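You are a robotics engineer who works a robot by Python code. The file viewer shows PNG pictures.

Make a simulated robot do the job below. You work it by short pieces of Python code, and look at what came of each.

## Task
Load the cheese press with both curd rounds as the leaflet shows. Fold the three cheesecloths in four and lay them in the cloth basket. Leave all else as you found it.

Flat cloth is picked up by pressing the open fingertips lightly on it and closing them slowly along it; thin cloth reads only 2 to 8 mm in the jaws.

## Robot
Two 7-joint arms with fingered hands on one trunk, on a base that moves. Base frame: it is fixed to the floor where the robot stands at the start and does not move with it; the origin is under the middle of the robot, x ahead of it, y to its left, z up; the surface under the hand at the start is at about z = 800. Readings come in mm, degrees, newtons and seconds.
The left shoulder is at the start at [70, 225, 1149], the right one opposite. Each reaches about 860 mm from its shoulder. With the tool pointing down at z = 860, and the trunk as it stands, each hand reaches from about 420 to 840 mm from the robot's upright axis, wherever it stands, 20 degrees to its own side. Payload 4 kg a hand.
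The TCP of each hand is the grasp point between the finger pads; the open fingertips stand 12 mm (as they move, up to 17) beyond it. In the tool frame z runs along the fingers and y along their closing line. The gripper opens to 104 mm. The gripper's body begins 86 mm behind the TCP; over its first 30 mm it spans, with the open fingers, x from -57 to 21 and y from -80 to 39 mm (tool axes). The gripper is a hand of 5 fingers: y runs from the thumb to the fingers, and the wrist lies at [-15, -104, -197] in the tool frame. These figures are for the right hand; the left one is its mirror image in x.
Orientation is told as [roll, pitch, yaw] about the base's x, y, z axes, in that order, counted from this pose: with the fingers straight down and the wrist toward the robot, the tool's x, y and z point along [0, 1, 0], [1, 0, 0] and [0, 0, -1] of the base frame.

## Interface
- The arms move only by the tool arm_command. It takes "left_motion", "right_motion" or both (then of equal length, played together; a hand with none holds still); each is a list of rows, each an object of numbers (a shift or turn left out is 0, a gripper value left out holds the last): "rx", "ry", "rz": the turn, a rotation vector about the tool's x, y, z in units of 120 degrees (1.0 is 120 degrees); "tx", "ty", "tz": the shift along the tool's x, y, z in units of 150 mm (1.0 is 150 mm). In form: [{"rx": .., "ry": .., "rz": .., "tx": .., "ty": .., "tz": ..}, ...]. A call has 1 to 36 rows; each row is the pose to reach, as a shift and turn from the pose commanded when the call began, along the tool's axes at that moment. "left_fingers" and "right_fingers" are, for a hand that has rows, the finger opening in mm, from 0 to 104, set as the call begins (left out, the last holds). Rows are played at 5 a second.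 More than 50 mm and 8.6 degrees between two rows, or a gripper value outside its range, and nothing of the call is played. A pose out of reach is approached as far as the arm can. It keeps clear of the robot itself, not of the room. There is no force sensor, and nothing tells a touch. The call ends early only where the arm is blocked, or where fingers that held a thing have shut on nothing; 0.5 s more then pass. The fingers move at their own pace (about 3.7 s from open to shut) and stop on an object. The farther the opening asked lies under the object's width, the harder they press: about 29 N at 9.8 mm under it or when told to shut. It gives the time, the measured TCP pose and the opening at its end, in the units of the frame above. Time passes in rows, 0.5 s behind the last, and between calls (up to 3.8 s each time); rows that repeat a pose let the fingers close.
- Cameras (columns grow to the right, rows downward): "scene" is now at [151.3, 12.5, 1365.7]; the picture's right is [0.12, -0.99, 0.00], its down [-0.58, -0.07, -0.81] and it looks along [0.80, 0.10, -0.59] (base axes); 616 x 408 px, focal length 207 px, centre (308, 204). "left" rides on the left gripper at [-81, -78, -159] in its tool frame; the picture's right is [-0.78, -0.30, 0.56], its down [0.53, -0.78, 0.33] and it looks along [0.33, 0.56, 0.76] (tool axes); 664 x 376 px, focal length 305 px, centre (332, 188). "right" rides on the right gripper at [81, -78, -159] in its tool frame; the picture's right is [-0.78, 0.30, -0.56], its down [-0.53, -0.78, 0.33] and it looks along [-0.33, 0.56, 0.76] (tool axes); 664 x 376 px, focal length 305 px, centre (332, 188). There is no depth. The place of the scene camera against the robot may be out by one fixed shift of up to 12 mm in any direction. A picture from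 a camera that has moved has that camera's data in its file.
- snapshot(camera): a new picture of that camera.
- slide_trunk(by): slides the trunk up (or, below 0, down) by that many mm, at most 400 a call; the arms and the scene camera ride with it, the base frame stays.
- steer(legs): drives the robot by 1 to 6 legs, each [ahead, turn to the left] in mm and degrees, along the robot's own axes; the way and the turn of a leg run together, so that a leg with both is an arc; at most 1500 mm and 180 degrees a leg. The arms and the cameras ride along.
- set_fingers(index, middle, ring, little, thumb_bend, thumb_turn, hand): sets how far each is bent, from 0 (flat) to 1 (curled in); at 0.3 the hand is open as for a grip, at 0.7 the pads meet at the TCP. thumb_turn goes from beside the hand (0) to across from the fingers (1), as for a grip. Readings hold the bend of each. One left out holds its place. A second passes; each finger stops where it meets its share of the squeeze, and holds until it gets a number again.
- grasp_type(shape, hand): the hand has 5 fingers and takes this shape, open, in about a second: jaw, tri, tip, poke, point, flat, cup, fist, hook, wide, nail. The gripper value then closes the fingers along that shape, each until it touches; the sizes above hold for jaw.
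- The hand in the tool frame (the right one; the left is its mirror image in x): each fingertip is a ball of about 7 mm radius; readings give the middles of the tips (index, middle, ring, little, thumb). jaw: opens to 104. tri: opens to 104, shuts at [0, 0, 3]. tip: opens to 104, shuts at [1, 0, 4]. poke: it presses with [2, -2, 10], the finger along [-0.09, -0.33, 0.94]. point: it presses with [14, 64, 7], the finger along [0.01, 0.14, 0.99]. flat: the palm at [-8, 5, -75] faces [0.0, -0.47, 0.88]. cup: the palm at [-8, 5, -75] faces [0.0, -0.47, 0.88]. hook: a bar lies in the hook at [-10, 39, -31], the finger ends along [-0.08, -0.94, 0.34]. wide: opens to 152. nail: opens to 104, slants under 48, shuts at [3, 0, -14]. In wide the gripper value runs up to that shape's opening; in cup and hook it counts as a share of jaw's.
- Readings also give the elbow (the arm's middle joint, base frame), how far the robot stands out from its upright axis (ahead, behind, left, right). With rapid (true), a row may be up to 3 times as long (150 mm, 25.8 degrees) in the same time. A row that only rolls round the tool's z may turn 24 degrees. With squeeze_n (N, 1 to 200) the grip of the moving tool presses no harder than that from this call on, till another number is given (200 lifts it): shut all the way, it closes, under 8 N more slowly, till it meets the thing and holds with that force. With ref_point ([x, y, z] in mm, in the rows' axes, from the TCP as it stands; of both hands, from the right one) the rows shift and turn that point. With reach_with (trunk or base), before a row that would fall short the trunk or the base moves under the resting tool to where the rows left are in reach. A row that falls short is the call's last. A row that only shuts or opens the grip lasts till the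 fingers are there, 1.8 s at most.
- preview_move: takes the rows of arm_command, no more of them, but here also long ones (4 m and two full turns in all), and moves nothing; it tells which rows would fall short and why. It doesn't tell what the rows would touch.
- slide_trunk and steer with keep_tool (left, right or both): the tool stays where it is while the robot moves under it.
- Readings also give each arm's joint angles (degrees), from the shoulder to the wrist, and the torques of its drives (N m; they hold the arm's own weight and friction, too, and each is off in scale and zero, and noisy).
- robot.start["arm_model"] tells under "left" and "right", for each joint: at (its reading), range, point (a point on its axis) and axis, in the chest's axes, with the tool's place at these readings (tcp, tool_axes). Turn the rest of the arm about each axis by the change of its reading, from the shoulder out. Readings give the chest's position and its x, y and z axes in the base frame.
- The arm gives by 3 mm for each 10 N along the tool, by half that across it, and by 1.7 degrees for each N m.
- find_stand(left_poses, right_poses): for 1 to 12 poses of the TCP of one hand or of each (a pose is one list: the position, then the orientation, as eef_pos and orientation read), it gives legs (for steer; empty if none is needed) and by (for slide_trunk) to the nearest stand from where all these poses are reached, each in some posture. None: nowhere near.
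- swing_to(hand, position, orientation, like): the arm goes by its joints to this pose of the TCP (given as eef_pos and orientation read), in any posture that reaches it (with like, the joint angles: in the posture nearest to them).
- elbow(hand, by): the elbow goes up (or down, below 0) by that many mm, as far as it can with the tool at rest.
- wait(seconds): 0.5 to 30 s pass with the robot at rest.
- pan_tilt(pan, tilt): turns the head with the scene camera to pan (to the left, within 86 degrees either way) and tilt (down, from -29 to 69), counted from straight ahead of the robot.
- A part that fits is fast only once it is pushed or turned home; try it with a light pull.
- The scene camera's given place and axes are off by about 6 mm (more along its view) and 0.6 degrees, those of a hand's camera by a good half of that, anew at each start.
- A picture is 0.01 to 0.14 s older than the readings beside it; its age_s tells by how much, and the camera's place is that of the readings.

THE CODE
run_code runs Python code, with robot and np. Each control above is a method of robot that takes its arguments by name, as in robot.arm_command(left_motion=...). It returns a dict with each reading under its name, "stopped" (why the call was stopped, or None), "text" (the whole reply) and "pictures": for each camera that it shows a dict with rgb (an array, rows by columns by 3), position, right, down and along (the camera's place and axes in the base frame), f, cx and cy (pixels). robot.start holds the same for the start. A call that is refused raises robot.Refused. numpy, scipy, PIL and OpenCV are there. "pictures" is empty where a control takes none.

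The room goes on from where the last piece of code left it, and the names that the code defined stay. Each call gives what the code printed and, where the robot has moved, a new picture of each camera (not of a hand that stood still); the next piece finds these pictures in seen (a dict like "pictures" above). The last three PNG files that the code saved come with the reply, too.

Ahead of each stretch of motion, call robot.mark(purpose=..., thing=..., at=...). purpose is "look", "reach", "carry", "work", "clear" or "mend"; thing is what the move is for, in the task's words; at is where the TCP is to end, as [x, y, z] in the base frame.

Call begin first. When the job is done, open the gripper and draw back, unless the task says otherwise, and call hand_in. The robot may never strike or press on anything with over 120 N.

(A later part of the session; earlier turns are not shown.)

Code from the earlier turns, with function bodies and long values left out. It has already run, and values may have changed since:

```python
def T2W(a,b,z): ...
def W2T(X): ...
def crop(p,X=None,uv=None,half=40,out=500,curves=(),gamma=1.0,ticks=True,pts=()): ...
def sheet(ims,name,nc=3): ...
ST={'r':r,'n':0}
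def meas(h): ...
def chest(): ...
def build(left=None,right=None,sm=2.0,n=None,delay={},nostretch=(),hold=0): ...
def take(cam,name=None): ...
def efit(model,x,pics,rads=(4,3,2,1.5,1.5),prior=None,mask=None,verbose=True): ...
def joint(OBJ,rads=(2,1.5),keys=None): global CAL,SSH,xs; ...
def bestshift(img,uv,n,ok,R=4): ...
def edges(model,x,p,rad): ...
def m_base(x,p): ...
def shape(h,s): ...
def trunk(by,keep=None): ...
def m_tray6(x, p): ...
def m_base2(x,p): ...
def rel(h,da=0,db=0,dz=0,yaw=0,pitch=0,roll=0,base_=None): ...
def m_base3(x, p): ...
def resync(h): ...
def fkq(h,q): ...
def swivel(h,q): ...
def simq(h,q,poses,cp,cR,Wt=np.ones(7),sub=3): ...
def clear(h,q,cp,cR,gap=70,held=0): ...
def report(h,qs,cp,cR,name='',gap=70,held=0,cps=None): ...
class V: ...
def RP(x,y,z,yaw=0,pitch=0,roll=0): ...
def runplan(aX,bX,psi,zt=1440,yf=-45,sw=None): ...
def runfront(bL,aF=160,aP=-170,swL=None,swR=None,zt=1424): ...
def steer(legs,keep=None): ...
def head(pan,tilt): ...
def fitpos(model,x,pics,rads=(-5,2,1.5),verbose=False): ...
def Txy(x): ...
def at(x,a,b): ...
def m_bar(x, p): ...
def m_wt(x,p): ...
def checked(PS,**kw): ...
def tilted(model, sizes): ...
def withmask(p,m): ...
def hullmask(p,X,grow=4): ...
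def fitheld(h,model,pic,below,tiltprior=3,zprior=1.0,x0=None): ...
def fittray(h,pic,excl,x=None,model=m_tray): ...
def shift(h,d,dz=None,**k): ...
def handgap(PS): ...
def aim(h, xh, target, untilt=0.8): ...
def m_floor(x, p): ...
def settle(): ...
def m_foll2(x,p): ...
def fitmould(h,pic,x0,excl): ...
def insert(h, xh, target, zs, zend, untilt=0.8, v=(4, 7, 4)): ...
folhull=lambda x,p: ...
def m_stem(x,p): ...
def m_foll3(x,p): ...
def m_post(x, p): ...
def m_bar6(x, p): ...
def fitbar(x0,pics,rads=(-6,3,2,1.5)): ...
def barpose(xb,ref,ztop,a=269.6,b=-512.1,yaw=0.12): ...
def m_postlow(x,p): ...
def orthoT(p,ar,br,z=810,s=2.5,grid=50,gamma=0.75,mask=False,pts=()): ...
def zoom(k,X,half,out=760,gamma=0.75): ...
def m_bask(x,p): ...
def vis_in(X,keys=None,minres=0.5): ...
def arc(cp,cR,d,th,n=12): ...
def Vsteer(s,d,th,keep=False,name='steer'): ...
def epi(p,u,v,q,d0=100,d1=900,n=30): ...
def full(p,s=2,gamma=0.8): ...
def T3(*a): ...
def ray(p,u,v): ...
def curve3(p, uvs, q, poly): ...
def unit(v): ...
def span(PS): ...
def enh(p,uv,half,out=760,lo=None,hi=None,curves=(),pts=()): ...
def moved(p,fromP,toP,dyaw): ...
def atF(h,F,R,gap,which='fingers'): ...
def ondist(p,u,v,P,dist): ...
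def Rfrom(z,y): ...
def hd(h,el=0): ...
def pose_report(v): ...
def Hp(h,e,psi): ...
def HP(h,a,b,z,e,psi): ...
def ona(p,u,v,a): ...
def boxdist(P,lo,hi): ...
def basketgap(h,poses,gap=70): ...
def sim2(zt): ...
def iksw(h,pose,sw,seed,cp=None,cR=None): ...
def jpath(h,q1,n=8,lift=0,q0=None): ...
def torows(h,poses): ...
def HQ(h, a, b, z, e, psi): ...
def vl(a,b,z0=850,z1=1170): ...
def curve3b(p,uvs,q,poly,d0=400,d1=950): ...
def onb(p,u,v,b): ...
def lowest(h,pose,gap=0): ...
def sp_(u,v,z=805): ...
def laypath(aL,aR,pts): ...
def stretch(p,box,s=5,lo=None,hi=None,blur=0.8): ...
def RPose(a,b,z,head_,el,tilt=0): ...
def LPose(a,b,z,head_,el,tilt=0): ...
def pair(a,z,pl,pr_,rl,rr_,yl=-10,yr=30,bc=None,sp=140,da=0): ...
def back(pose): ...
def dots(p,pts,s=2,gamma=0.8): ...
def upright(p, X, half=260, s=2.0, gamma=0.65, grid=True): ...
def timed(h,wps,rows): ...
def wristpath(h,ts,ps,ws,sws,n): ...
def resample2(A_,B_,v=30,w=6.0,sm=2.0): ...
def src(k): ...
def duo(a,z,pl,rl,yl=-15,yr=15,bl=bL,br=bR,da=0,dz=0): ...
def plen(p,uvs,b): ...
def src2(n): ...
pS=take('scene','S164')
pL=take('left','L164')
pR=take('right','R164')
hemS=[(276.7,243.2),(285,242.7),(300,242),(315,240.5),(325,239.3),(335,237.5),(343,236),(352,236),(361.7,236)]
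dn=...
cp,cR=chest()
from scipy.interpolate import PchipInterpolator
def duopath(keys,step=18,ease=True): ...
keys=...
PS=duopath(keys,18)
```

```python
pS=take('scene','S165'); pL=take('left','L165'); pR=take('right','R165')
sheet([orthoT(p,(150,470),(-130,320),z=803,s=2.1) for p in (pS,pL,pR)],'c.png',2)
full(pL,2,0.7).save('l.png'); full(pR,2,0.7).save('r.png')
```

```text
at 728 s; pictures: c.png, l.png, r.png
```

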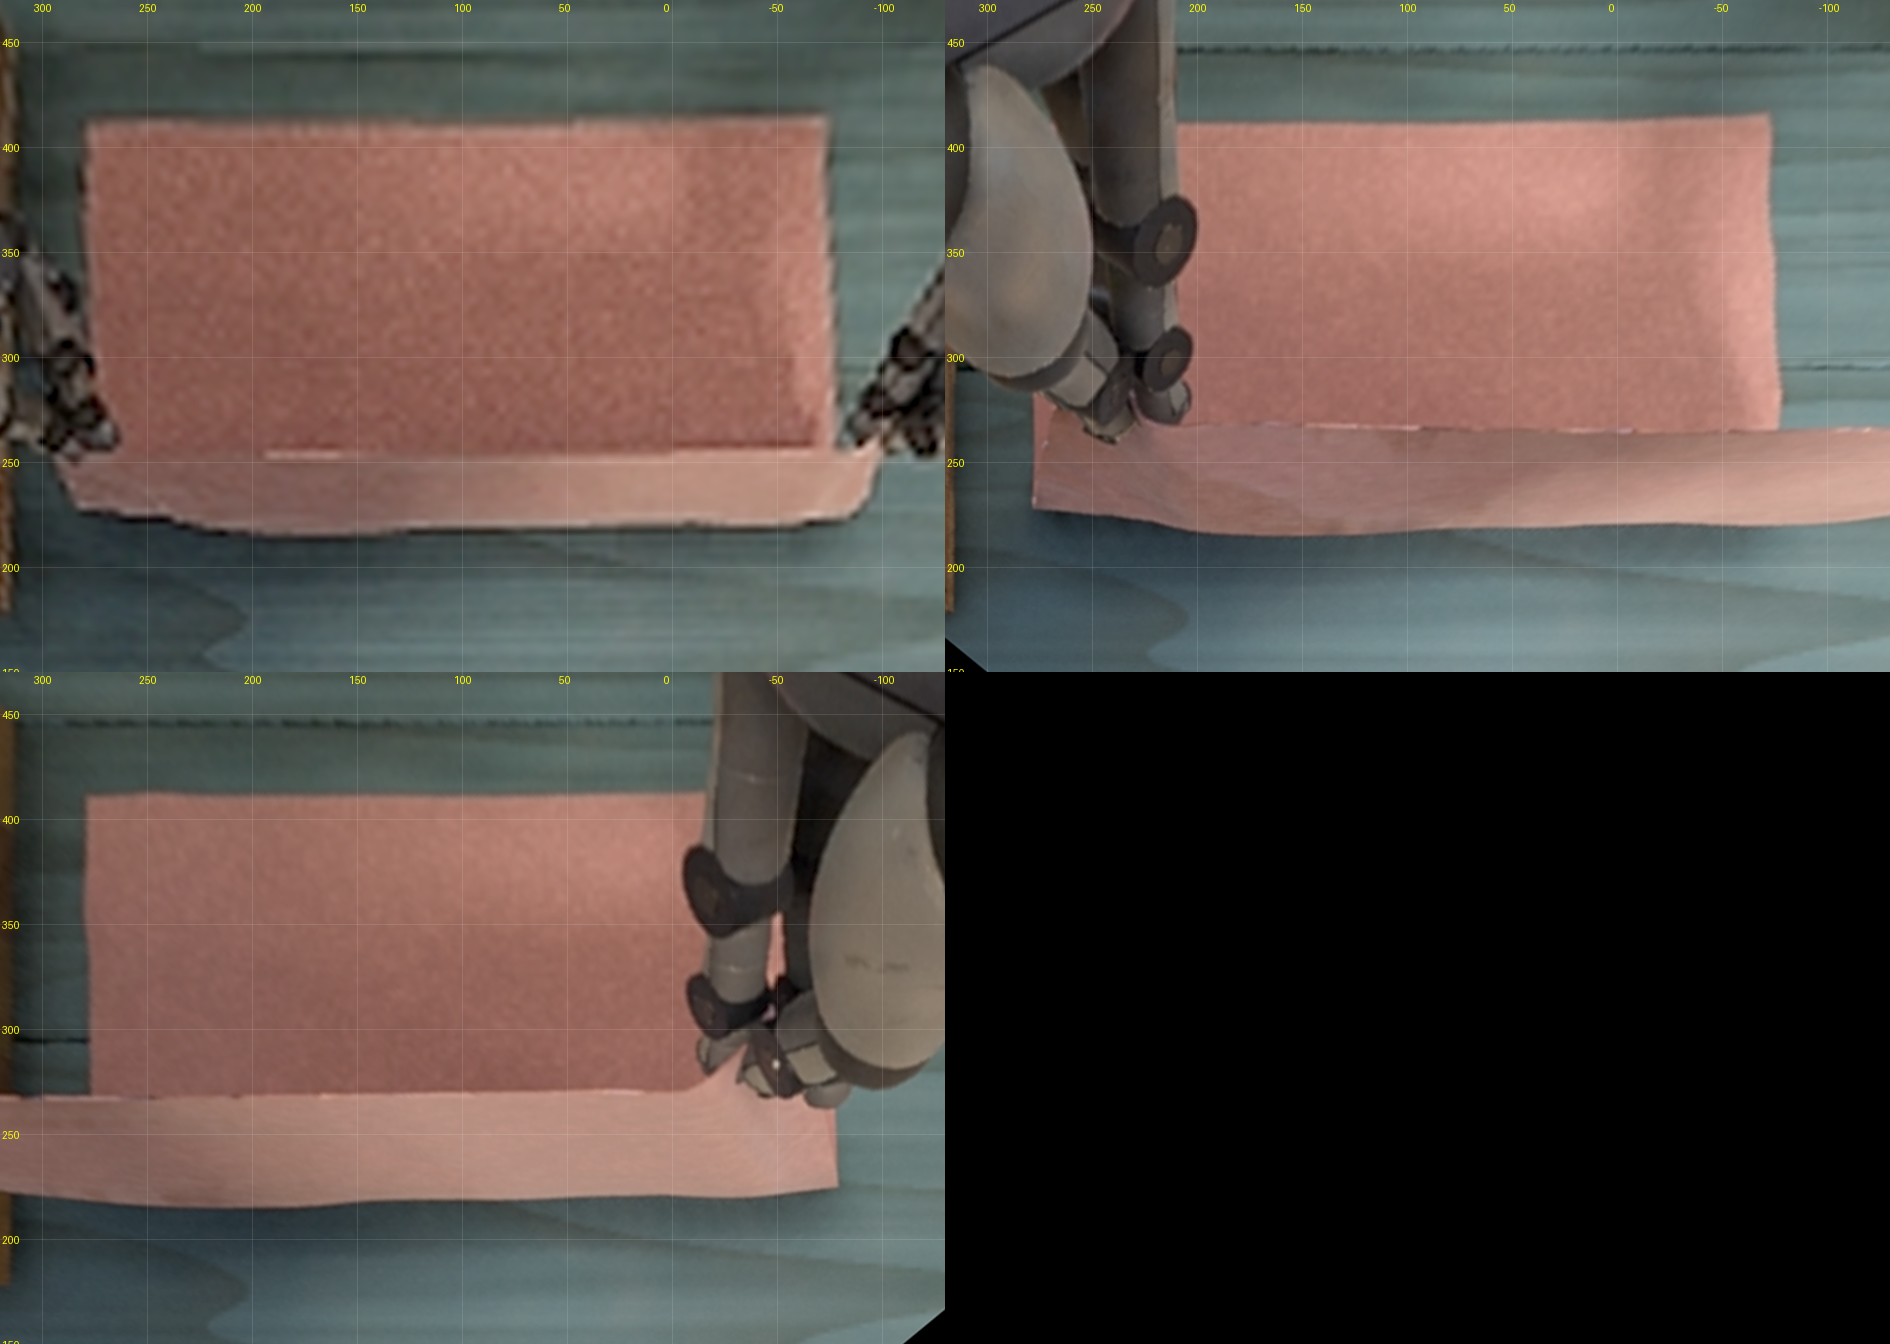

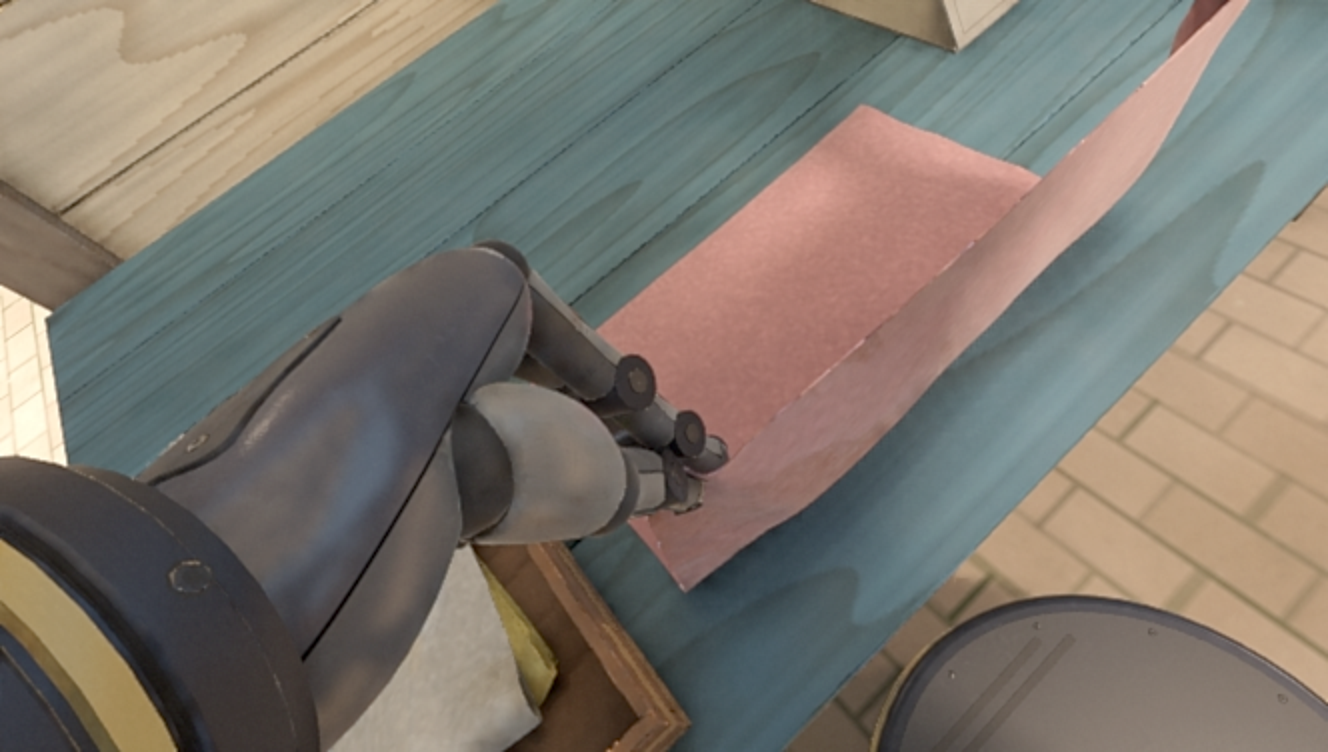

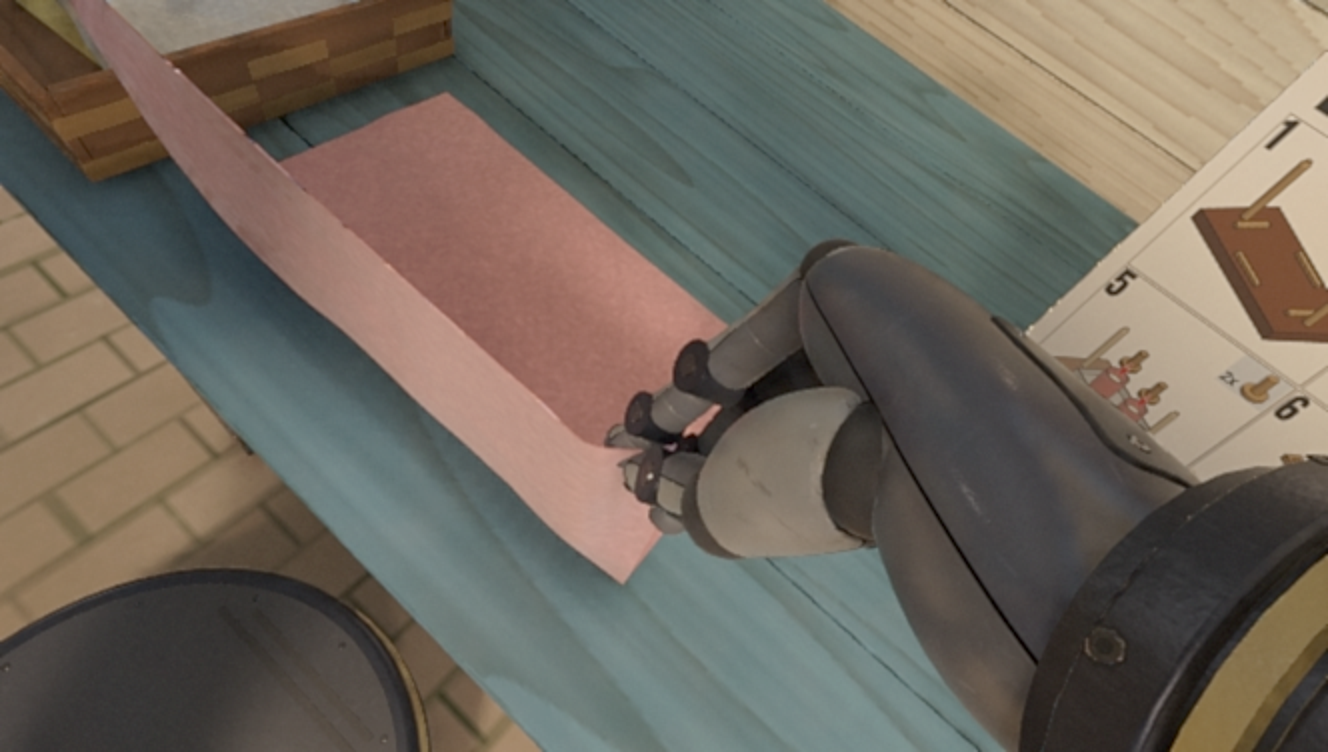

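```python
keys=[(210,964,0,20,-22,22,-1,250,-61,0),(262,958,3,15,-19,19,-1,251,-60,0),(320,932,8,9,-16,16,-1,253,-58,-0.5),(368,882,13,2,-12,12,0,254,-57,-1),(391,843,16,-3,-10,10,0,255,-56,-1.5),(397,822,18,-5,-10,10,0,255,-56,-1.5)]
PS=duopath(keys,19)
print(len(PS['left']),span(PS).max(),handgap(PS),basketgap('left',PS['left'],0),basketgap('left',PS['left'][-1:],26),lowest('left',PS['left'][-1],26),lowest('right',PS['right'][-1],30))
cp,cR=chest()
for h,v in PS.items():
    qs=simq(h,ST['r'][h+'_joint angles'],v,cp,cR,sub=2); report(h,qs,cp,cR,h); print(np.round(qs[::3]).astype(int).tolist())
for rl in (-3,-5,-8,-12):
    for yl in (-10,0,-20):
        w=duo(397,822,18,rl,yl,10,bl=255)[0]; print(rl,yl,round(basketgap('left',[w],0),1),round(basketgap('left',[w],26),1),np.round(lowest('left',w,26)[0],1))
```

```text
15 311.0 70.3291755440516 9.1 10.5 [804.5 810.1 817.3 840.7 849.6 857.7] [803.9 809.5 818.  840.1 849.  858.4]
left         arm leaf 397 post 564 | hand leaf 316 post 484 wall 484 | marg 16 J4 | L 317-546 | sw 58..74 end 58 [ 38  22 -64  70  29 -63  36]
[[13, 58, -53, 128, 30, -45, 50], [21, 50, -54, 120, 33, -56, 47], [28, 42, -56, 109, 34, -62, 44], [33, 34, -59, 95, 32, -65, 41], [36, 26, -62, 79, 29, -64, 38]]
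right        arm leaf 132 post 167 | hand leaf 55 post 201 wall 481 | marg 17 J4 | L 323-542 | sw 84..99 end 84 [ 51  30 -88  72  43 -53  45]
[[37, 72, -82, 127, 27, -30, 63], [44, 64, -82, 120, 35, -40, 59], [49, 54, -83, 109, 40, -48, 55], [51, 45, -84, 95, 41, -52, 52], [51, 35, -87, 80, 41, -53, 49]]
-3 -10 7.1 8.7 804.7
-3 0 2.1 1.4 804.7
-3 -20 13.3 17.1 804.7
-5 -10 9.1 10.5 804.5
-5 0 4.2 3.2 804.5
-5 -20 15.2 18.9 804.5
-8 -10 12.3 13.4 804.2
-8 0 7.4 6.1 804.2
-8 -20 18.3 21.7 804.2
-12 -10 16.6 17.5 803.8
-12 0 11.7 10.2 803.8
-12 -20 22.5 25.7 803.8
at 728 s; pictures: none, as the robot has not moved
```

```python
keys=[(210,964,0,20,-22,22,-1,250,-61,0),(262,958,3,15,-20,19,-1,251,-60,0),(320,932,8,9,-18,16,-1,253,-58,-0.5),(368,882,13,2,-15,12,0,254,-57,-1),(391,843,16,-3,-14,10,0,255,-56,-1.5),(397,822,18,-5,-14,10,0,255,-56,-1.5)]
PS=duopath(keys,19)
print(len(PS['left']),span(PS).max(),handgap(PS),basketgap('left',PS['left'],0))
robot.mark(purpose='work',thing='pink cheesecloth: first fold, top edge onto the hem',at=list(map(float,T2W(395.5,255,822))))
r_=checked(PS); print(ST['r']['left_fingertips'],ST['r']['right_fingertips'])
```

```text
15 311.0 73.83755603542394 11.4
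left(15)     arm leaf 399 post 567 | hand leaf 321 post 486 wall 482 | marg 16 J4 | L 317-546 | sw 59..74 end 59 [ 38  22 -65  70  31 -62  32]
right(15)    arm leaf 132 post 167 | hand leaf 55 post 201 wall 481 | marg 17 J4 | L 323-542 | sw 84..99 end 84 [ 51  30 -88  72  43 -53  45]
t 731.2 chest [-161.6, 86.1, 1373.4] hd 12.91
left T [396.2 254.  822.1] oriT [  4.8  18.  -13.8] err [ 0.7 -1.   0.1] gap 0.0 q [ 38  22 -64  70  30 -62  32] elbT [ 130  451 1132]
right T [398.1 -55.9 822.3] oriT [-5.1 18.  10. ] err [-0.4  0.1  0.3] gap 0.0 q [ 50  30 -86  72  42 -53  45] elbT [ 161 -252 1185]
[[-10.8, -0.6, 2.8], [8.4, 4.6, 4.5], [26.7, -4.0, -65.5], [36.7, -4.9, -69.8], [2.1, -3.9, 4.2]] [[9.8, 5.9, 5.3], [-10.2, -8.8, -0.9], [-25.0, -4.7, -66.6], [-36.7, -4.4, -70.3], [1.8, -0.5, 1.6]]
at 731 s; pictures: scene, right, left
```

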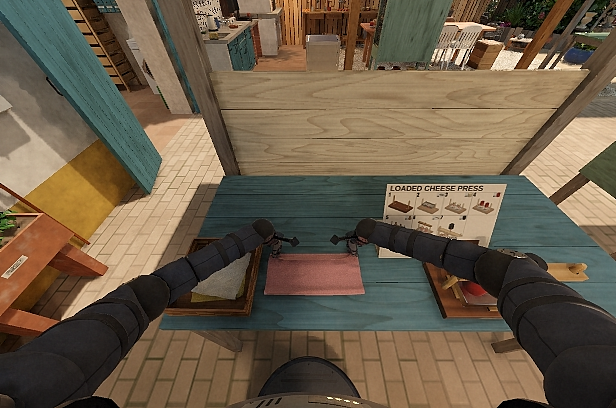

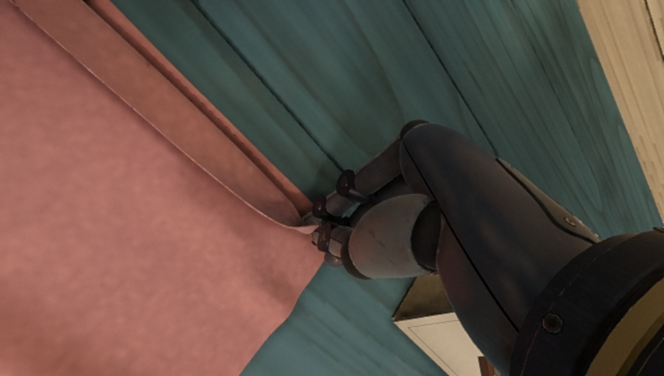

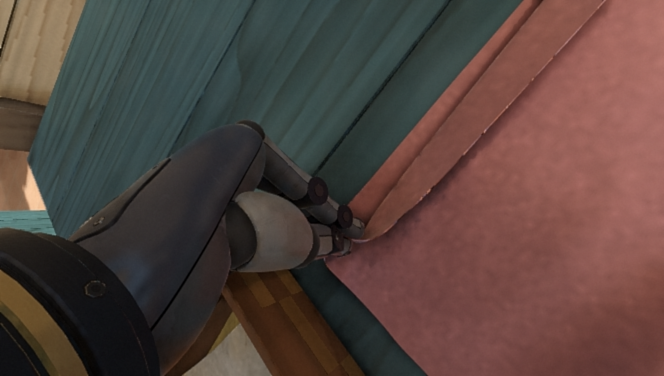

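```python
pS=take('scene','S166'); pL=take('left','L166'); pR=take('right','R166')
sheet([orthoT(p,(200,470),(-130,320),z=806,s=2.1,gamma=0.65) for p in (pS,pL,pR)],'c.png',2)
full(pL,2,0.6).save('l.png'); full(pR,2,0.6).save('r.png')
```

```text
at 731 s; pictures: c.png, l.png, r.png
```

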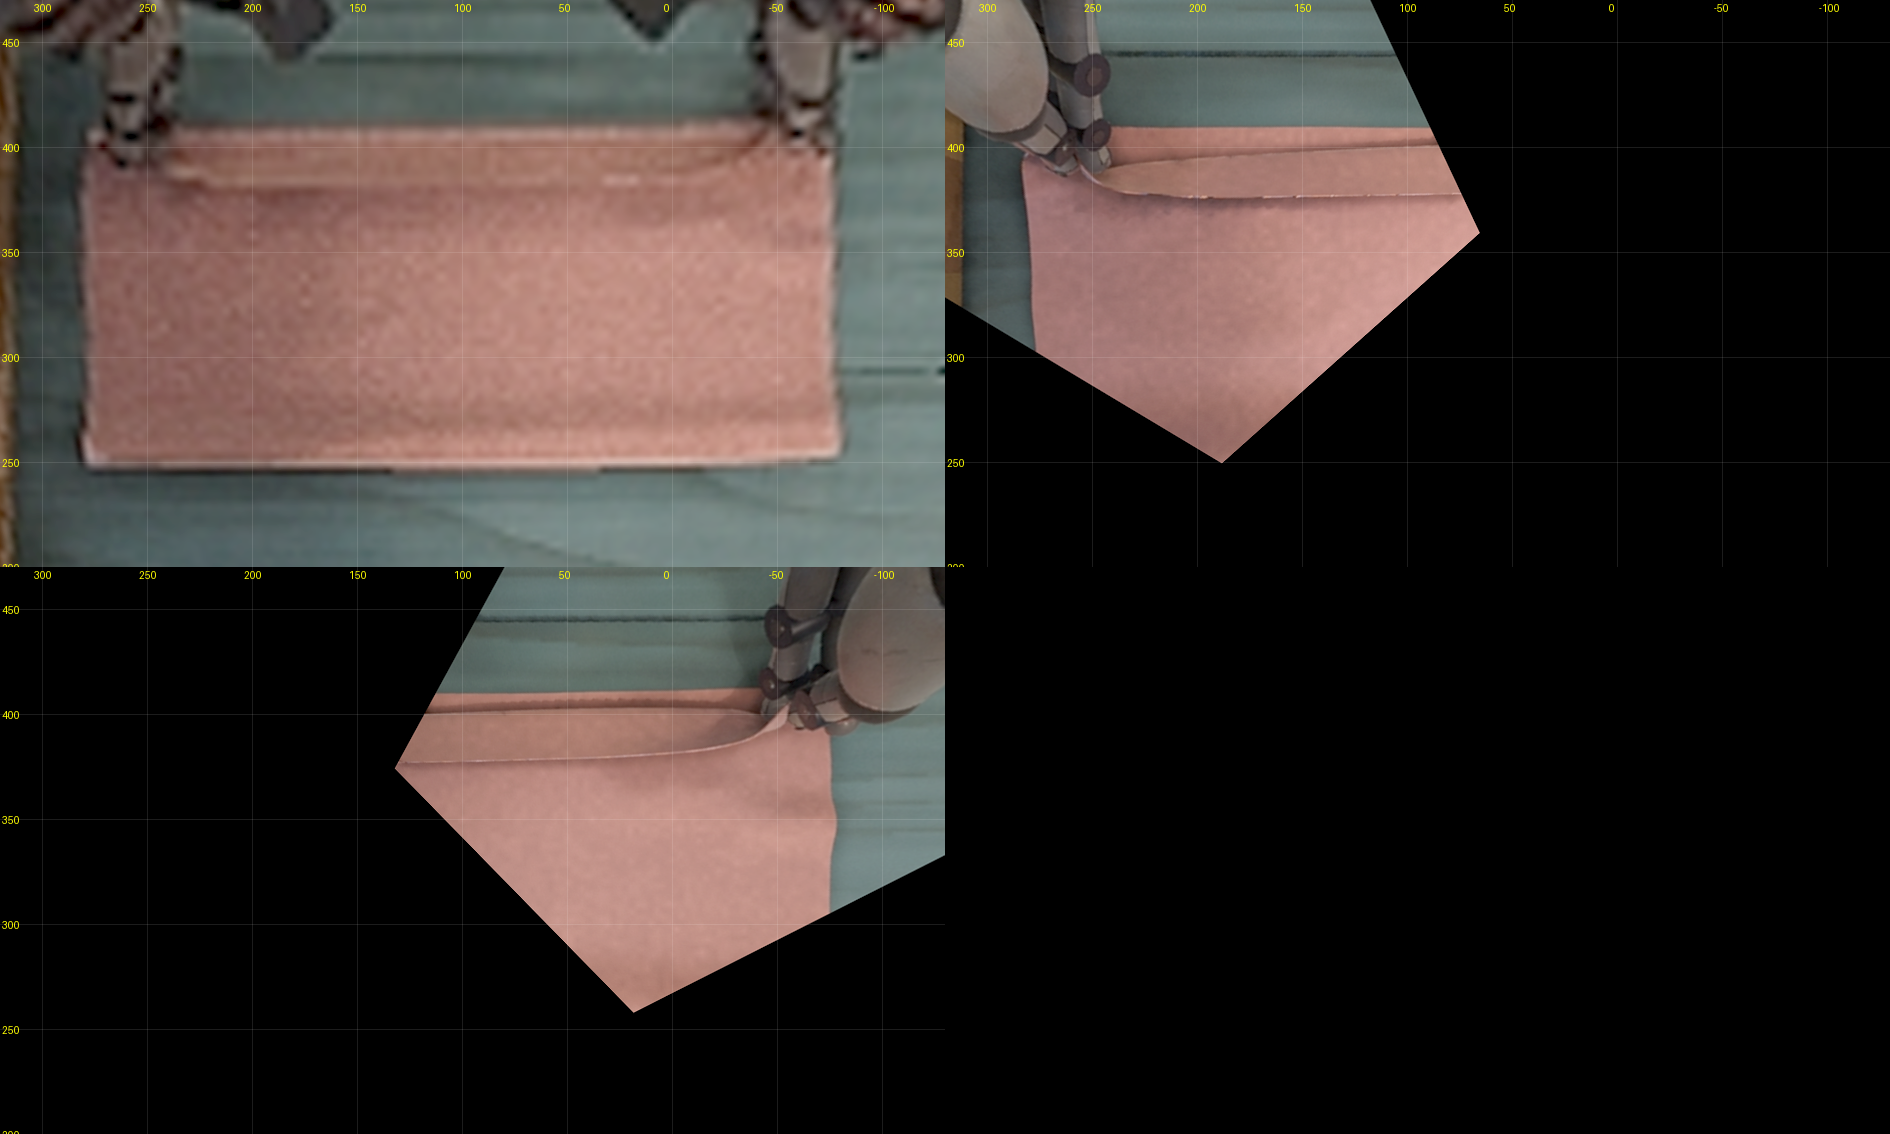

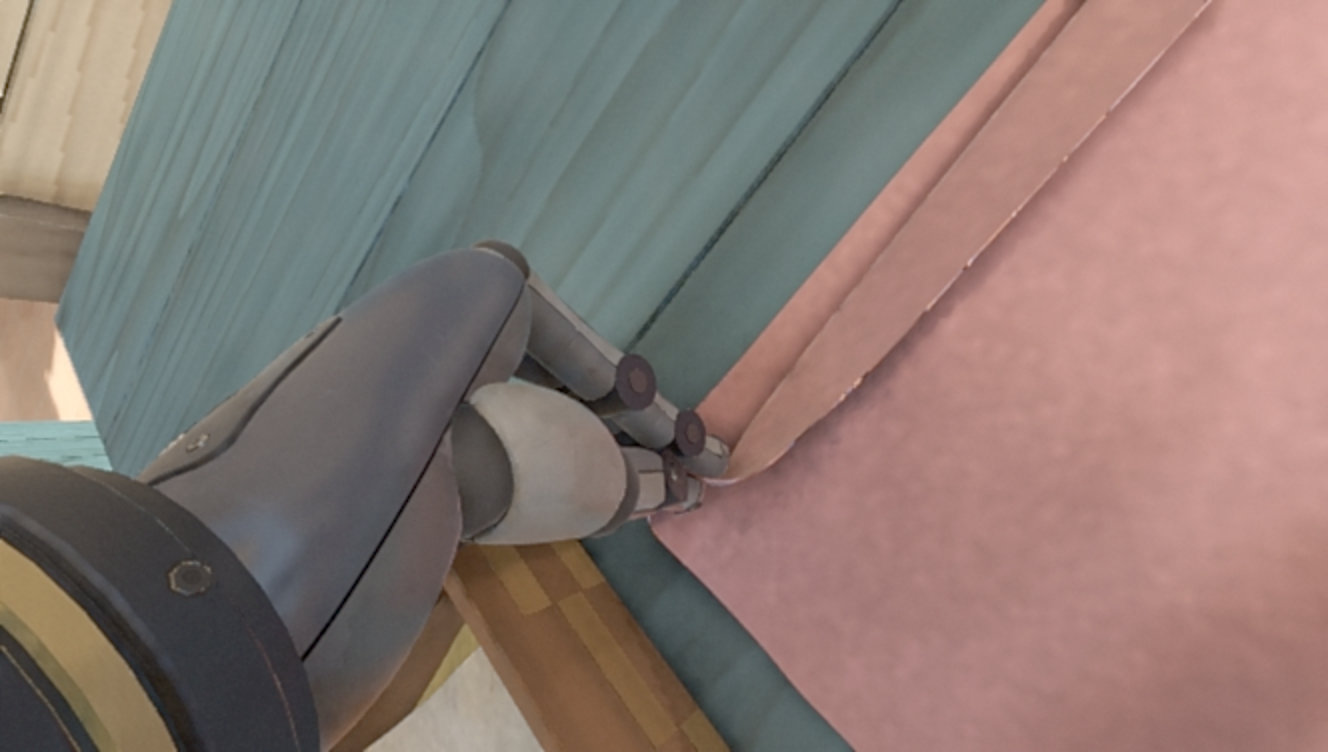

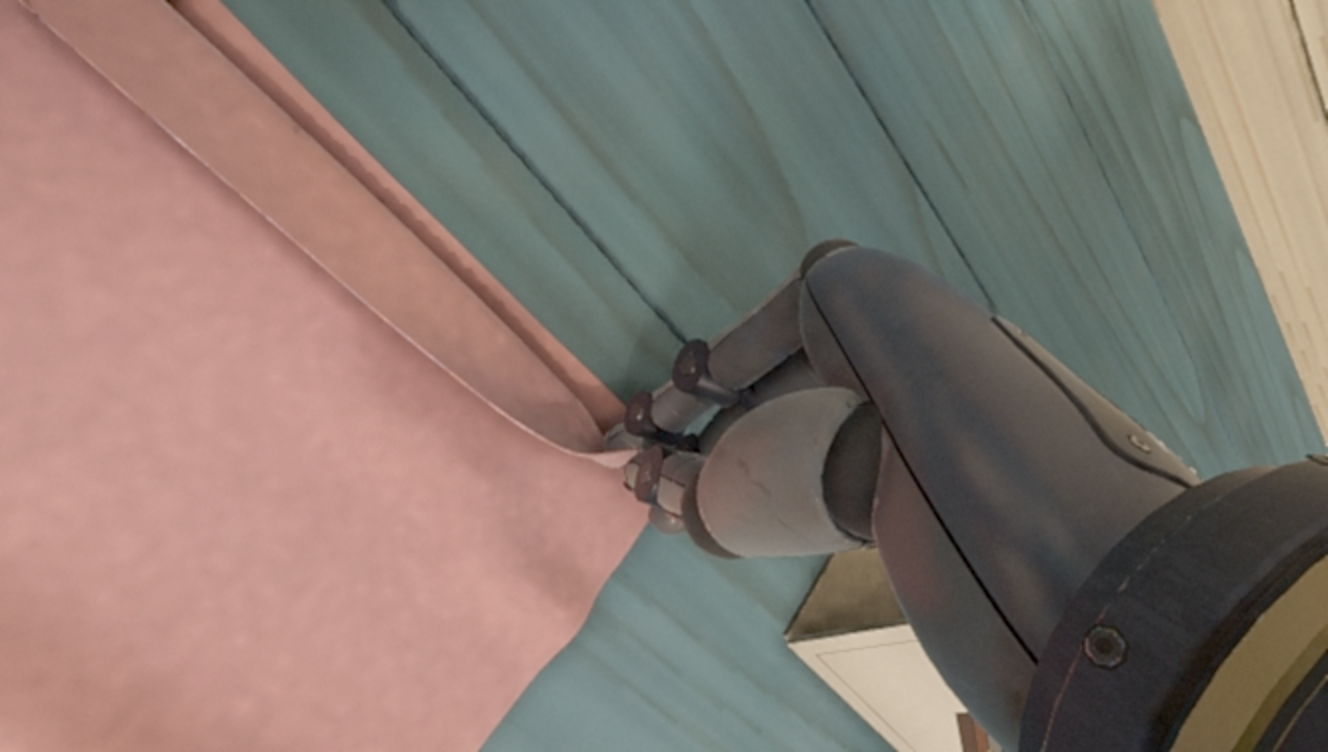

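```python
k0=(397,822,18,-5,-14,10,0,255,-56,-1.5)
upk=[k0,(386,858,20,-5,-8,5,0,256,-58.5,-1),(356,900,20,-3,-1,0,0,257,-60,-1),(322,930,18,0,3,-3,0,257,-60,-1)]
dnk=[upk[-1],(352,903,24,-4,3,-3,0,257,-60,-1),(374,862,28,-9,1,-3,0,257,-60,-1),(384,821,30,-12,0,-3,0,257,-60,-1)]
P1=duopath(upk,18); P2=duopath(dnk,17)
cp,cR=chest()
for h in ('left','right'):
    qs=simq(h,ST['r'][h+'_joint angles'],P1[h]+P2[h],cp,cR,sub=2); report(h,qs,cp,cR,h); print(np.round(qs[::3]).astype(int).tolist())
print(len(P1['left']),len(P2['left']),handgap(P1),handgap(P2),basketgap('left',P1['left'],0),basketgap('left',P2['left'],0),basketgap('left',P2['left'][-1:],26),lowest('left',P2['left'][-1],26),lowest('right',P2['right'][-1],26))
print(span(P1))
```

```text
left         arm leaf 361 post 542 | hand leaf 285 post 468 wall 484 | marg 30 J6 | L 422-577 | sw 55..58 end 56 [ 42  14 -64  59  32 -75  36]
[[38, 22, -64, 72, 31, -64, 33], [38, 26, -61, 84, 30, -75, 43], [35, 31, -58, 98, 30, -83, 53], [33, 32, -57, 102, 30, -85, 56], [39, 25, -59, 83, 33, -84, 47], [42, 17, -63, 66, 33, -79, 39]]
right        arm leaf 127 post 170 | hand leaf 45 post 235 wall 483 | marg 38 J4 | L 418-572 | sw 80..83 end 81 [ 52  22 -86  61  50 -67  45]
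[[51, 30, -86, 73, 43, -55, 46], [53, 36, -84, 85, 43, -64, 54], [52, 43, -82, 99, 43, -70, 64], [52, 44, -82, 103, 42, -71, 67], [54, 35, -83, 85, 49, -72, 56], [53, 26, -85, 68, 50, -69, 48]]
9 9 67.48248527617162 29.00579257807837 13.9 7.5 7.3 [799.4 808.  820.5 830.3 843.7 856.6] [799.4 808.  820.5 830.3 843.7 856.6]
[312. 314. 315. 316. 317. 317. 317. 317. 317.]
at 731 s; pictures: none, as the robot has not moved
```

```python
robot.mark(purpose='mend',thing='pink cheesecloth: its top edge flopped back; lift it a little and draw the edge straight',at=list(map(float,T2W(321,257,930))))
r_=checked(P1); print(ST['r']['left_fingertips'],ST['r']['right_fingertips'])
```

```text
left(9)      arm leaf 400 post 566 | hand leaf 321 post 483 wall 484 | marg 30 J6 | L 422-542 | sw 55..58 end 55 [ 32  34 -57 105  29 -84  58]
right(9)     arm leaf 136 post 170 | hand leaf 49 post 235 wall 483 | marg 38 J4 | L 418-538 | sw 81..83 end 81 [ 51  46 -81 106  40 -71  69]
t 733.6 chest [-161.0, 86.3, 1372.6] hd 12.91
left T [321.4 257.  929.3] oriT [ 0.2 17.9  3.1] err [ 0.4 -0.  -0.7] gap 0.0 q [ 32  34 -57 105  29 -84  58] elbT [  92  515 1140]
right T [323.  -60.4 929.8] oriT [ 0.1 18.1 -3. ] err [ 0.  -0.4 -0.2] gap 0.0 q [ 51  46 -82 106  41 -70  69] elbT [ 123 -329 1223]
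[[-10.8, -0.6, 2.8], [8.4, 4.6, 4.5], [26.7, -4.0, -65.5], [36.7, -4.9, -69.8], [2.1, -3.9, 4.2]] [[9.8, 5.9, 5.3], [-10.2, -8.8, -0.9], [-25.0, -4.7, -66.6], [-36.7, -4.4, -70.3], [1.8, -0.5, 1.6]]
at 734 s; pictures: scene, right, left
```

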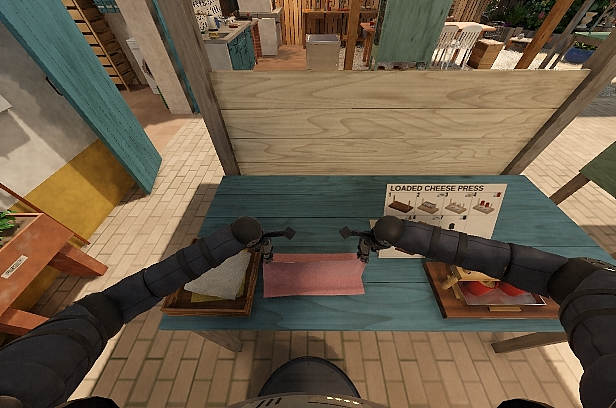

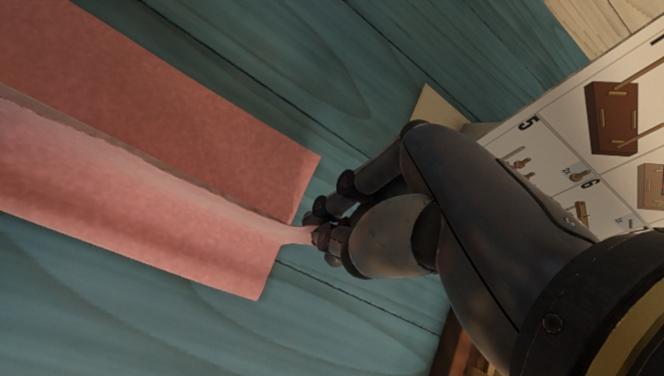

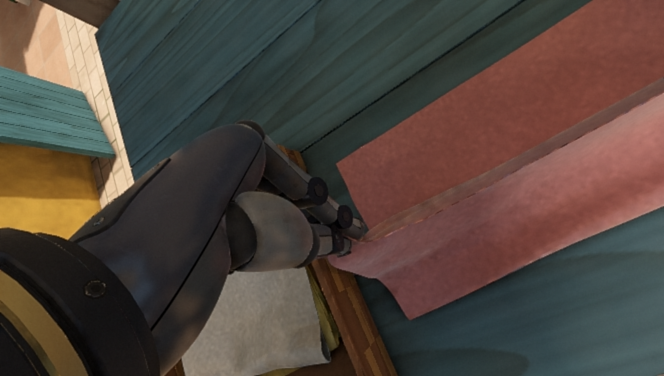

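```python
pS=take('scene','S167'); pL=take('left','L167'); pR=take('right','R167')
a_=orthoT(pS,(200,470),(-130,320),z=806,s=2.1,gamma=0.65); b_=orthoT(pL,(270,370),(-130,320),z=925,s=2.1,gamma=0.65); c_=orthoT(pR,(270,370),(-130,320),z=925,s=2.1,gamma=0.65)
sheet([a_,orthoT(pL,(200,470),(-130,320),z=806,s=2.1,gamma=0.65),orthoT(pR,(200,470),(-130,320),z=806,s=2.1,gamma=0.65),b_,c_],'c.png',2)
full(pL,2,0.6).save('l.png'); full(pR,2,0.6).save('r.png')
```

```text
at 734 s; pictures: c.png, l.png, r.png
```

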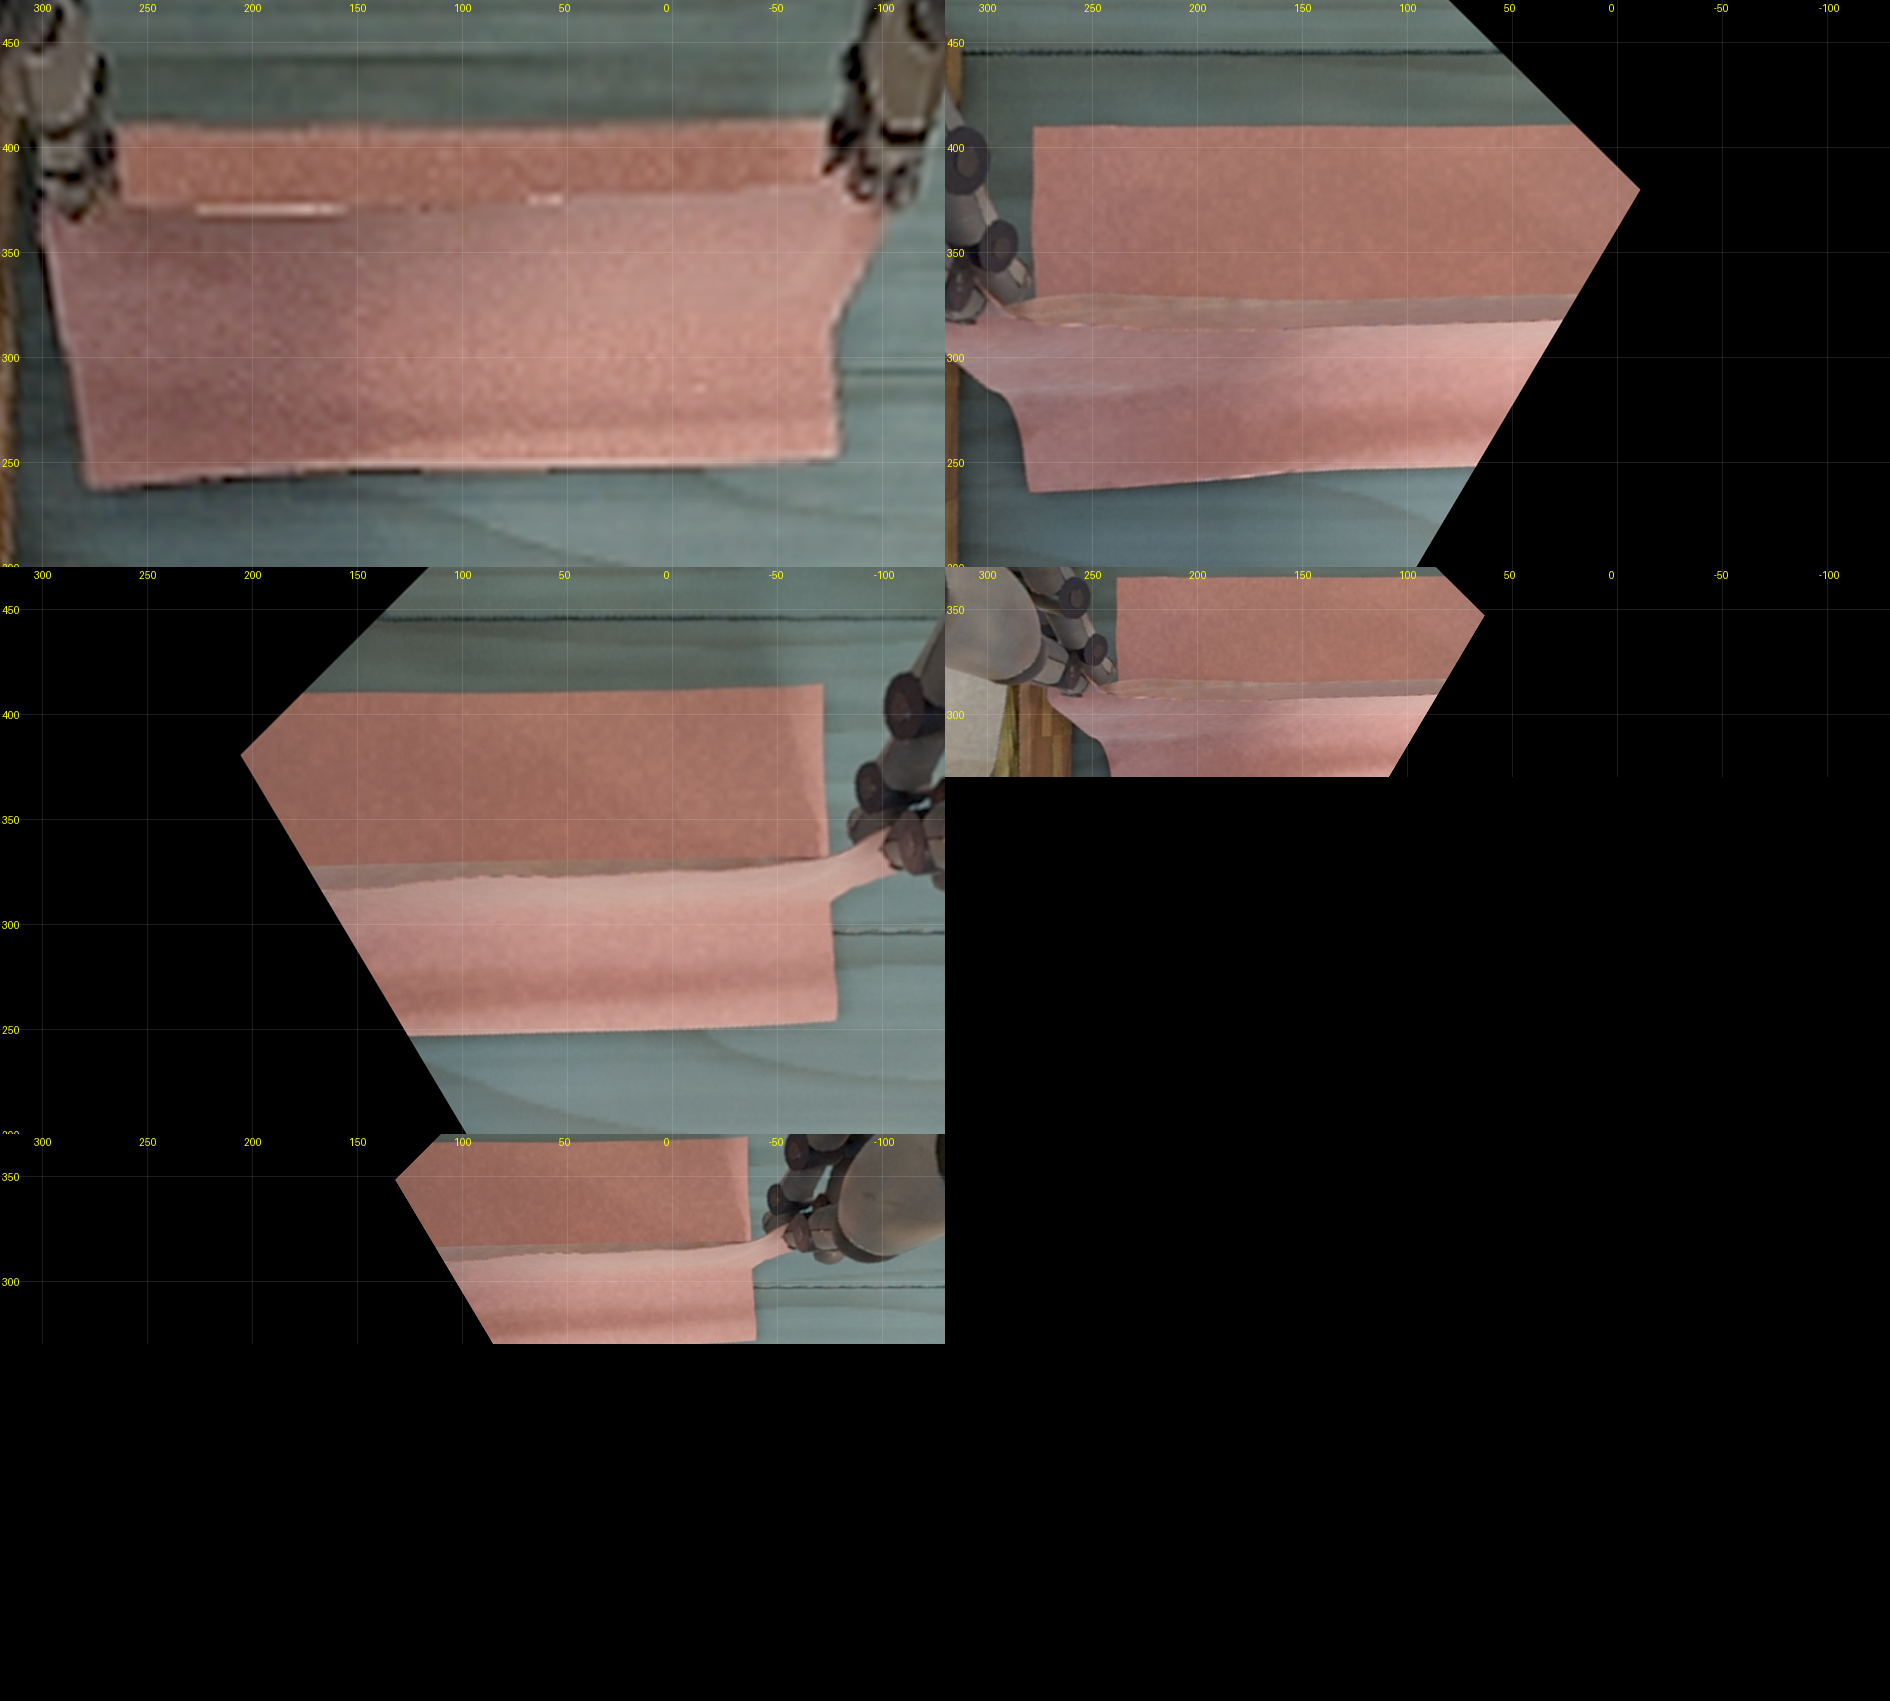

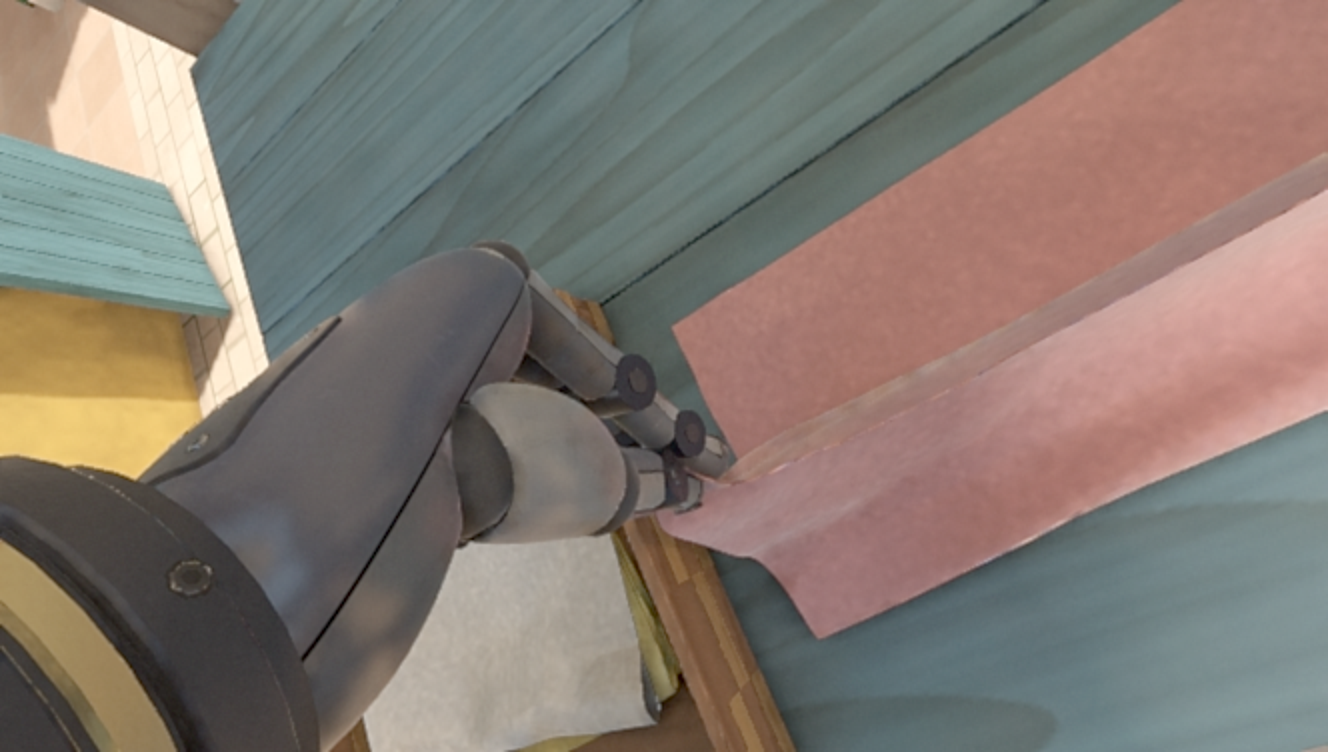

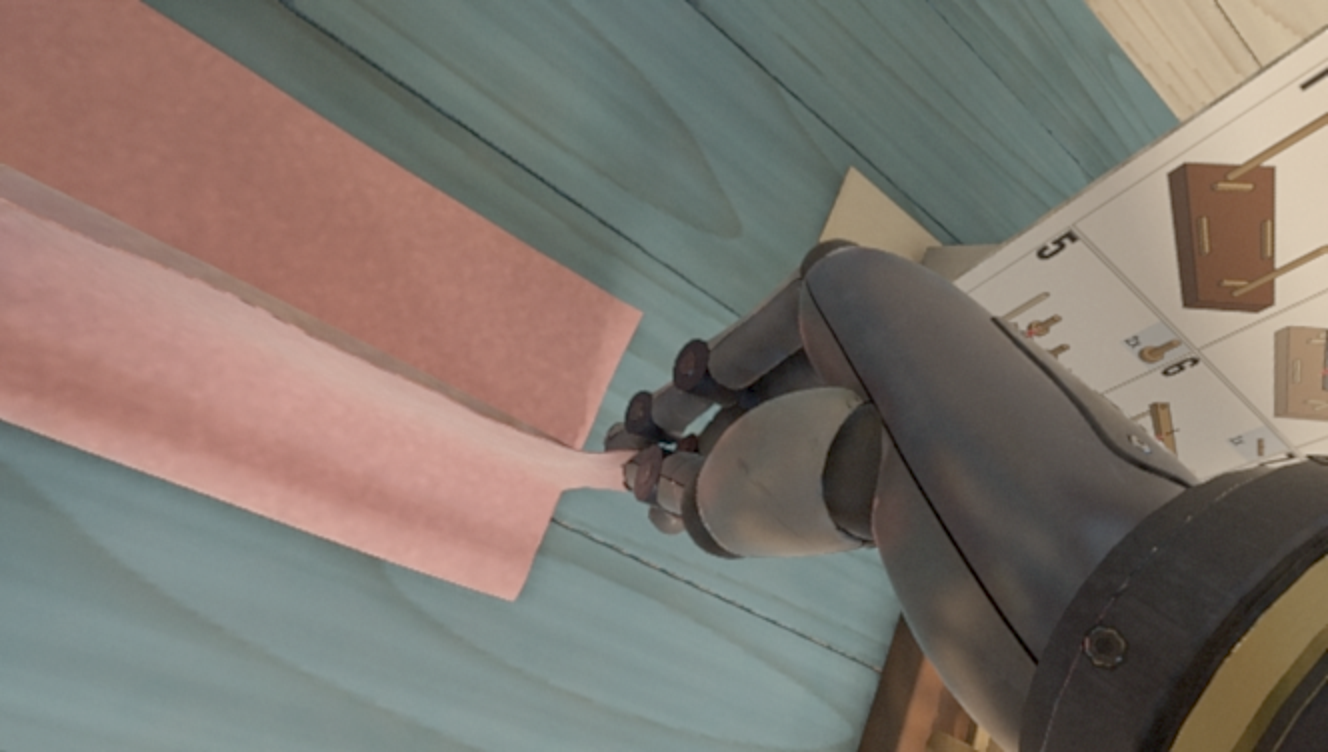

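```python
bk=[(322,930,18,0,3,-3,-1,257,-60,-1),(282,948,14,3,3,-3,7,257,-60.5,-1),(240,958,9,6,2,-2,10,257,-61,-1)]
fw=[bk[-1],(292,922,14,2,3,-3,6,257,-61,-2),(340,882,19,-3,2,-3,3,257,-61,-3),(378,845,23,-7,0,-3,1,257,-61,-4),(396,823,24,-8,0,-3,0,257,-61,-4.5)]
P1=duopath(bk,18); P2=duopath(fw,18)
cp,cR=chest()
for h in ('left','right'):
    qs=simq(h,ST['r'][h+'_joint angles'],P1[h]+P2[h],cp,cR,sub=2); report(h,qs,cp,cR,h); print(np.round(qs[::3]).astype(int).tolist())
print(len(P1['left']),len(P2['left']),handgap(P1),handgap(P2),basketgap('left',P1['left'],0),basketgap('left',P2['left'],0),basketgap('left',P2['left'][-1:],26),lowest('left',P2['left'][-1],26),lowest('right',P2['right'][-1],26))
print(span(P1))
```

```text
left         arm leaf 378 post 553 | hand leaf 297 post 476 wall 490 | marg 15 J4 | L 316-561 | sw 56..58 end 56 [ 40  18 -63  65  30 -71  41]
[[32, 35, -57, 107, 29, -85, 59], [26, 40, -57, 119, 24, -84, 65], [20, 45, -57, 128, 17, -81, 70], [25, 40, -58, 118, 21, -81, 66], [30, 34, -59, 103, 25, -80, 59], [35, 27, -61, 86, 28, -78, 50], [39, 19, -63, 68, 30, -72, 42]]
right        arm leaf 124 post 176 | hand leaf 42 post 218 wall 484 | marg 13 J4 | L 305-561 | sw 81..84 end 81 [ 52  25 -85  65  47 -62  50]
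[[51, 47, -82, 108, 40, -71, 70], [48, 54, -81, 121, 33, -71, 78], [43, 60, -82, 130, 23, -70, 84], [46, 53, -82, 119, 30, -69, 79], [49, 46, -83, 104, 36, -68, 71], [51, 36, -85, 87, 42, -67, 61], [52, 27, -85, 68, 46, -63, 52]]
7 13 91.15037739895334 49.75380367055698 68.2 4.7 3.7 [803.4 810.4 820.4 837.3 848.3 859.1] [803.4 810.4 820.4 837.3 848.3 859.1]
[317. 317. 317. 318. 318. 318. 318.]
at 734 s; pictures: none, as the robot has not moved
```

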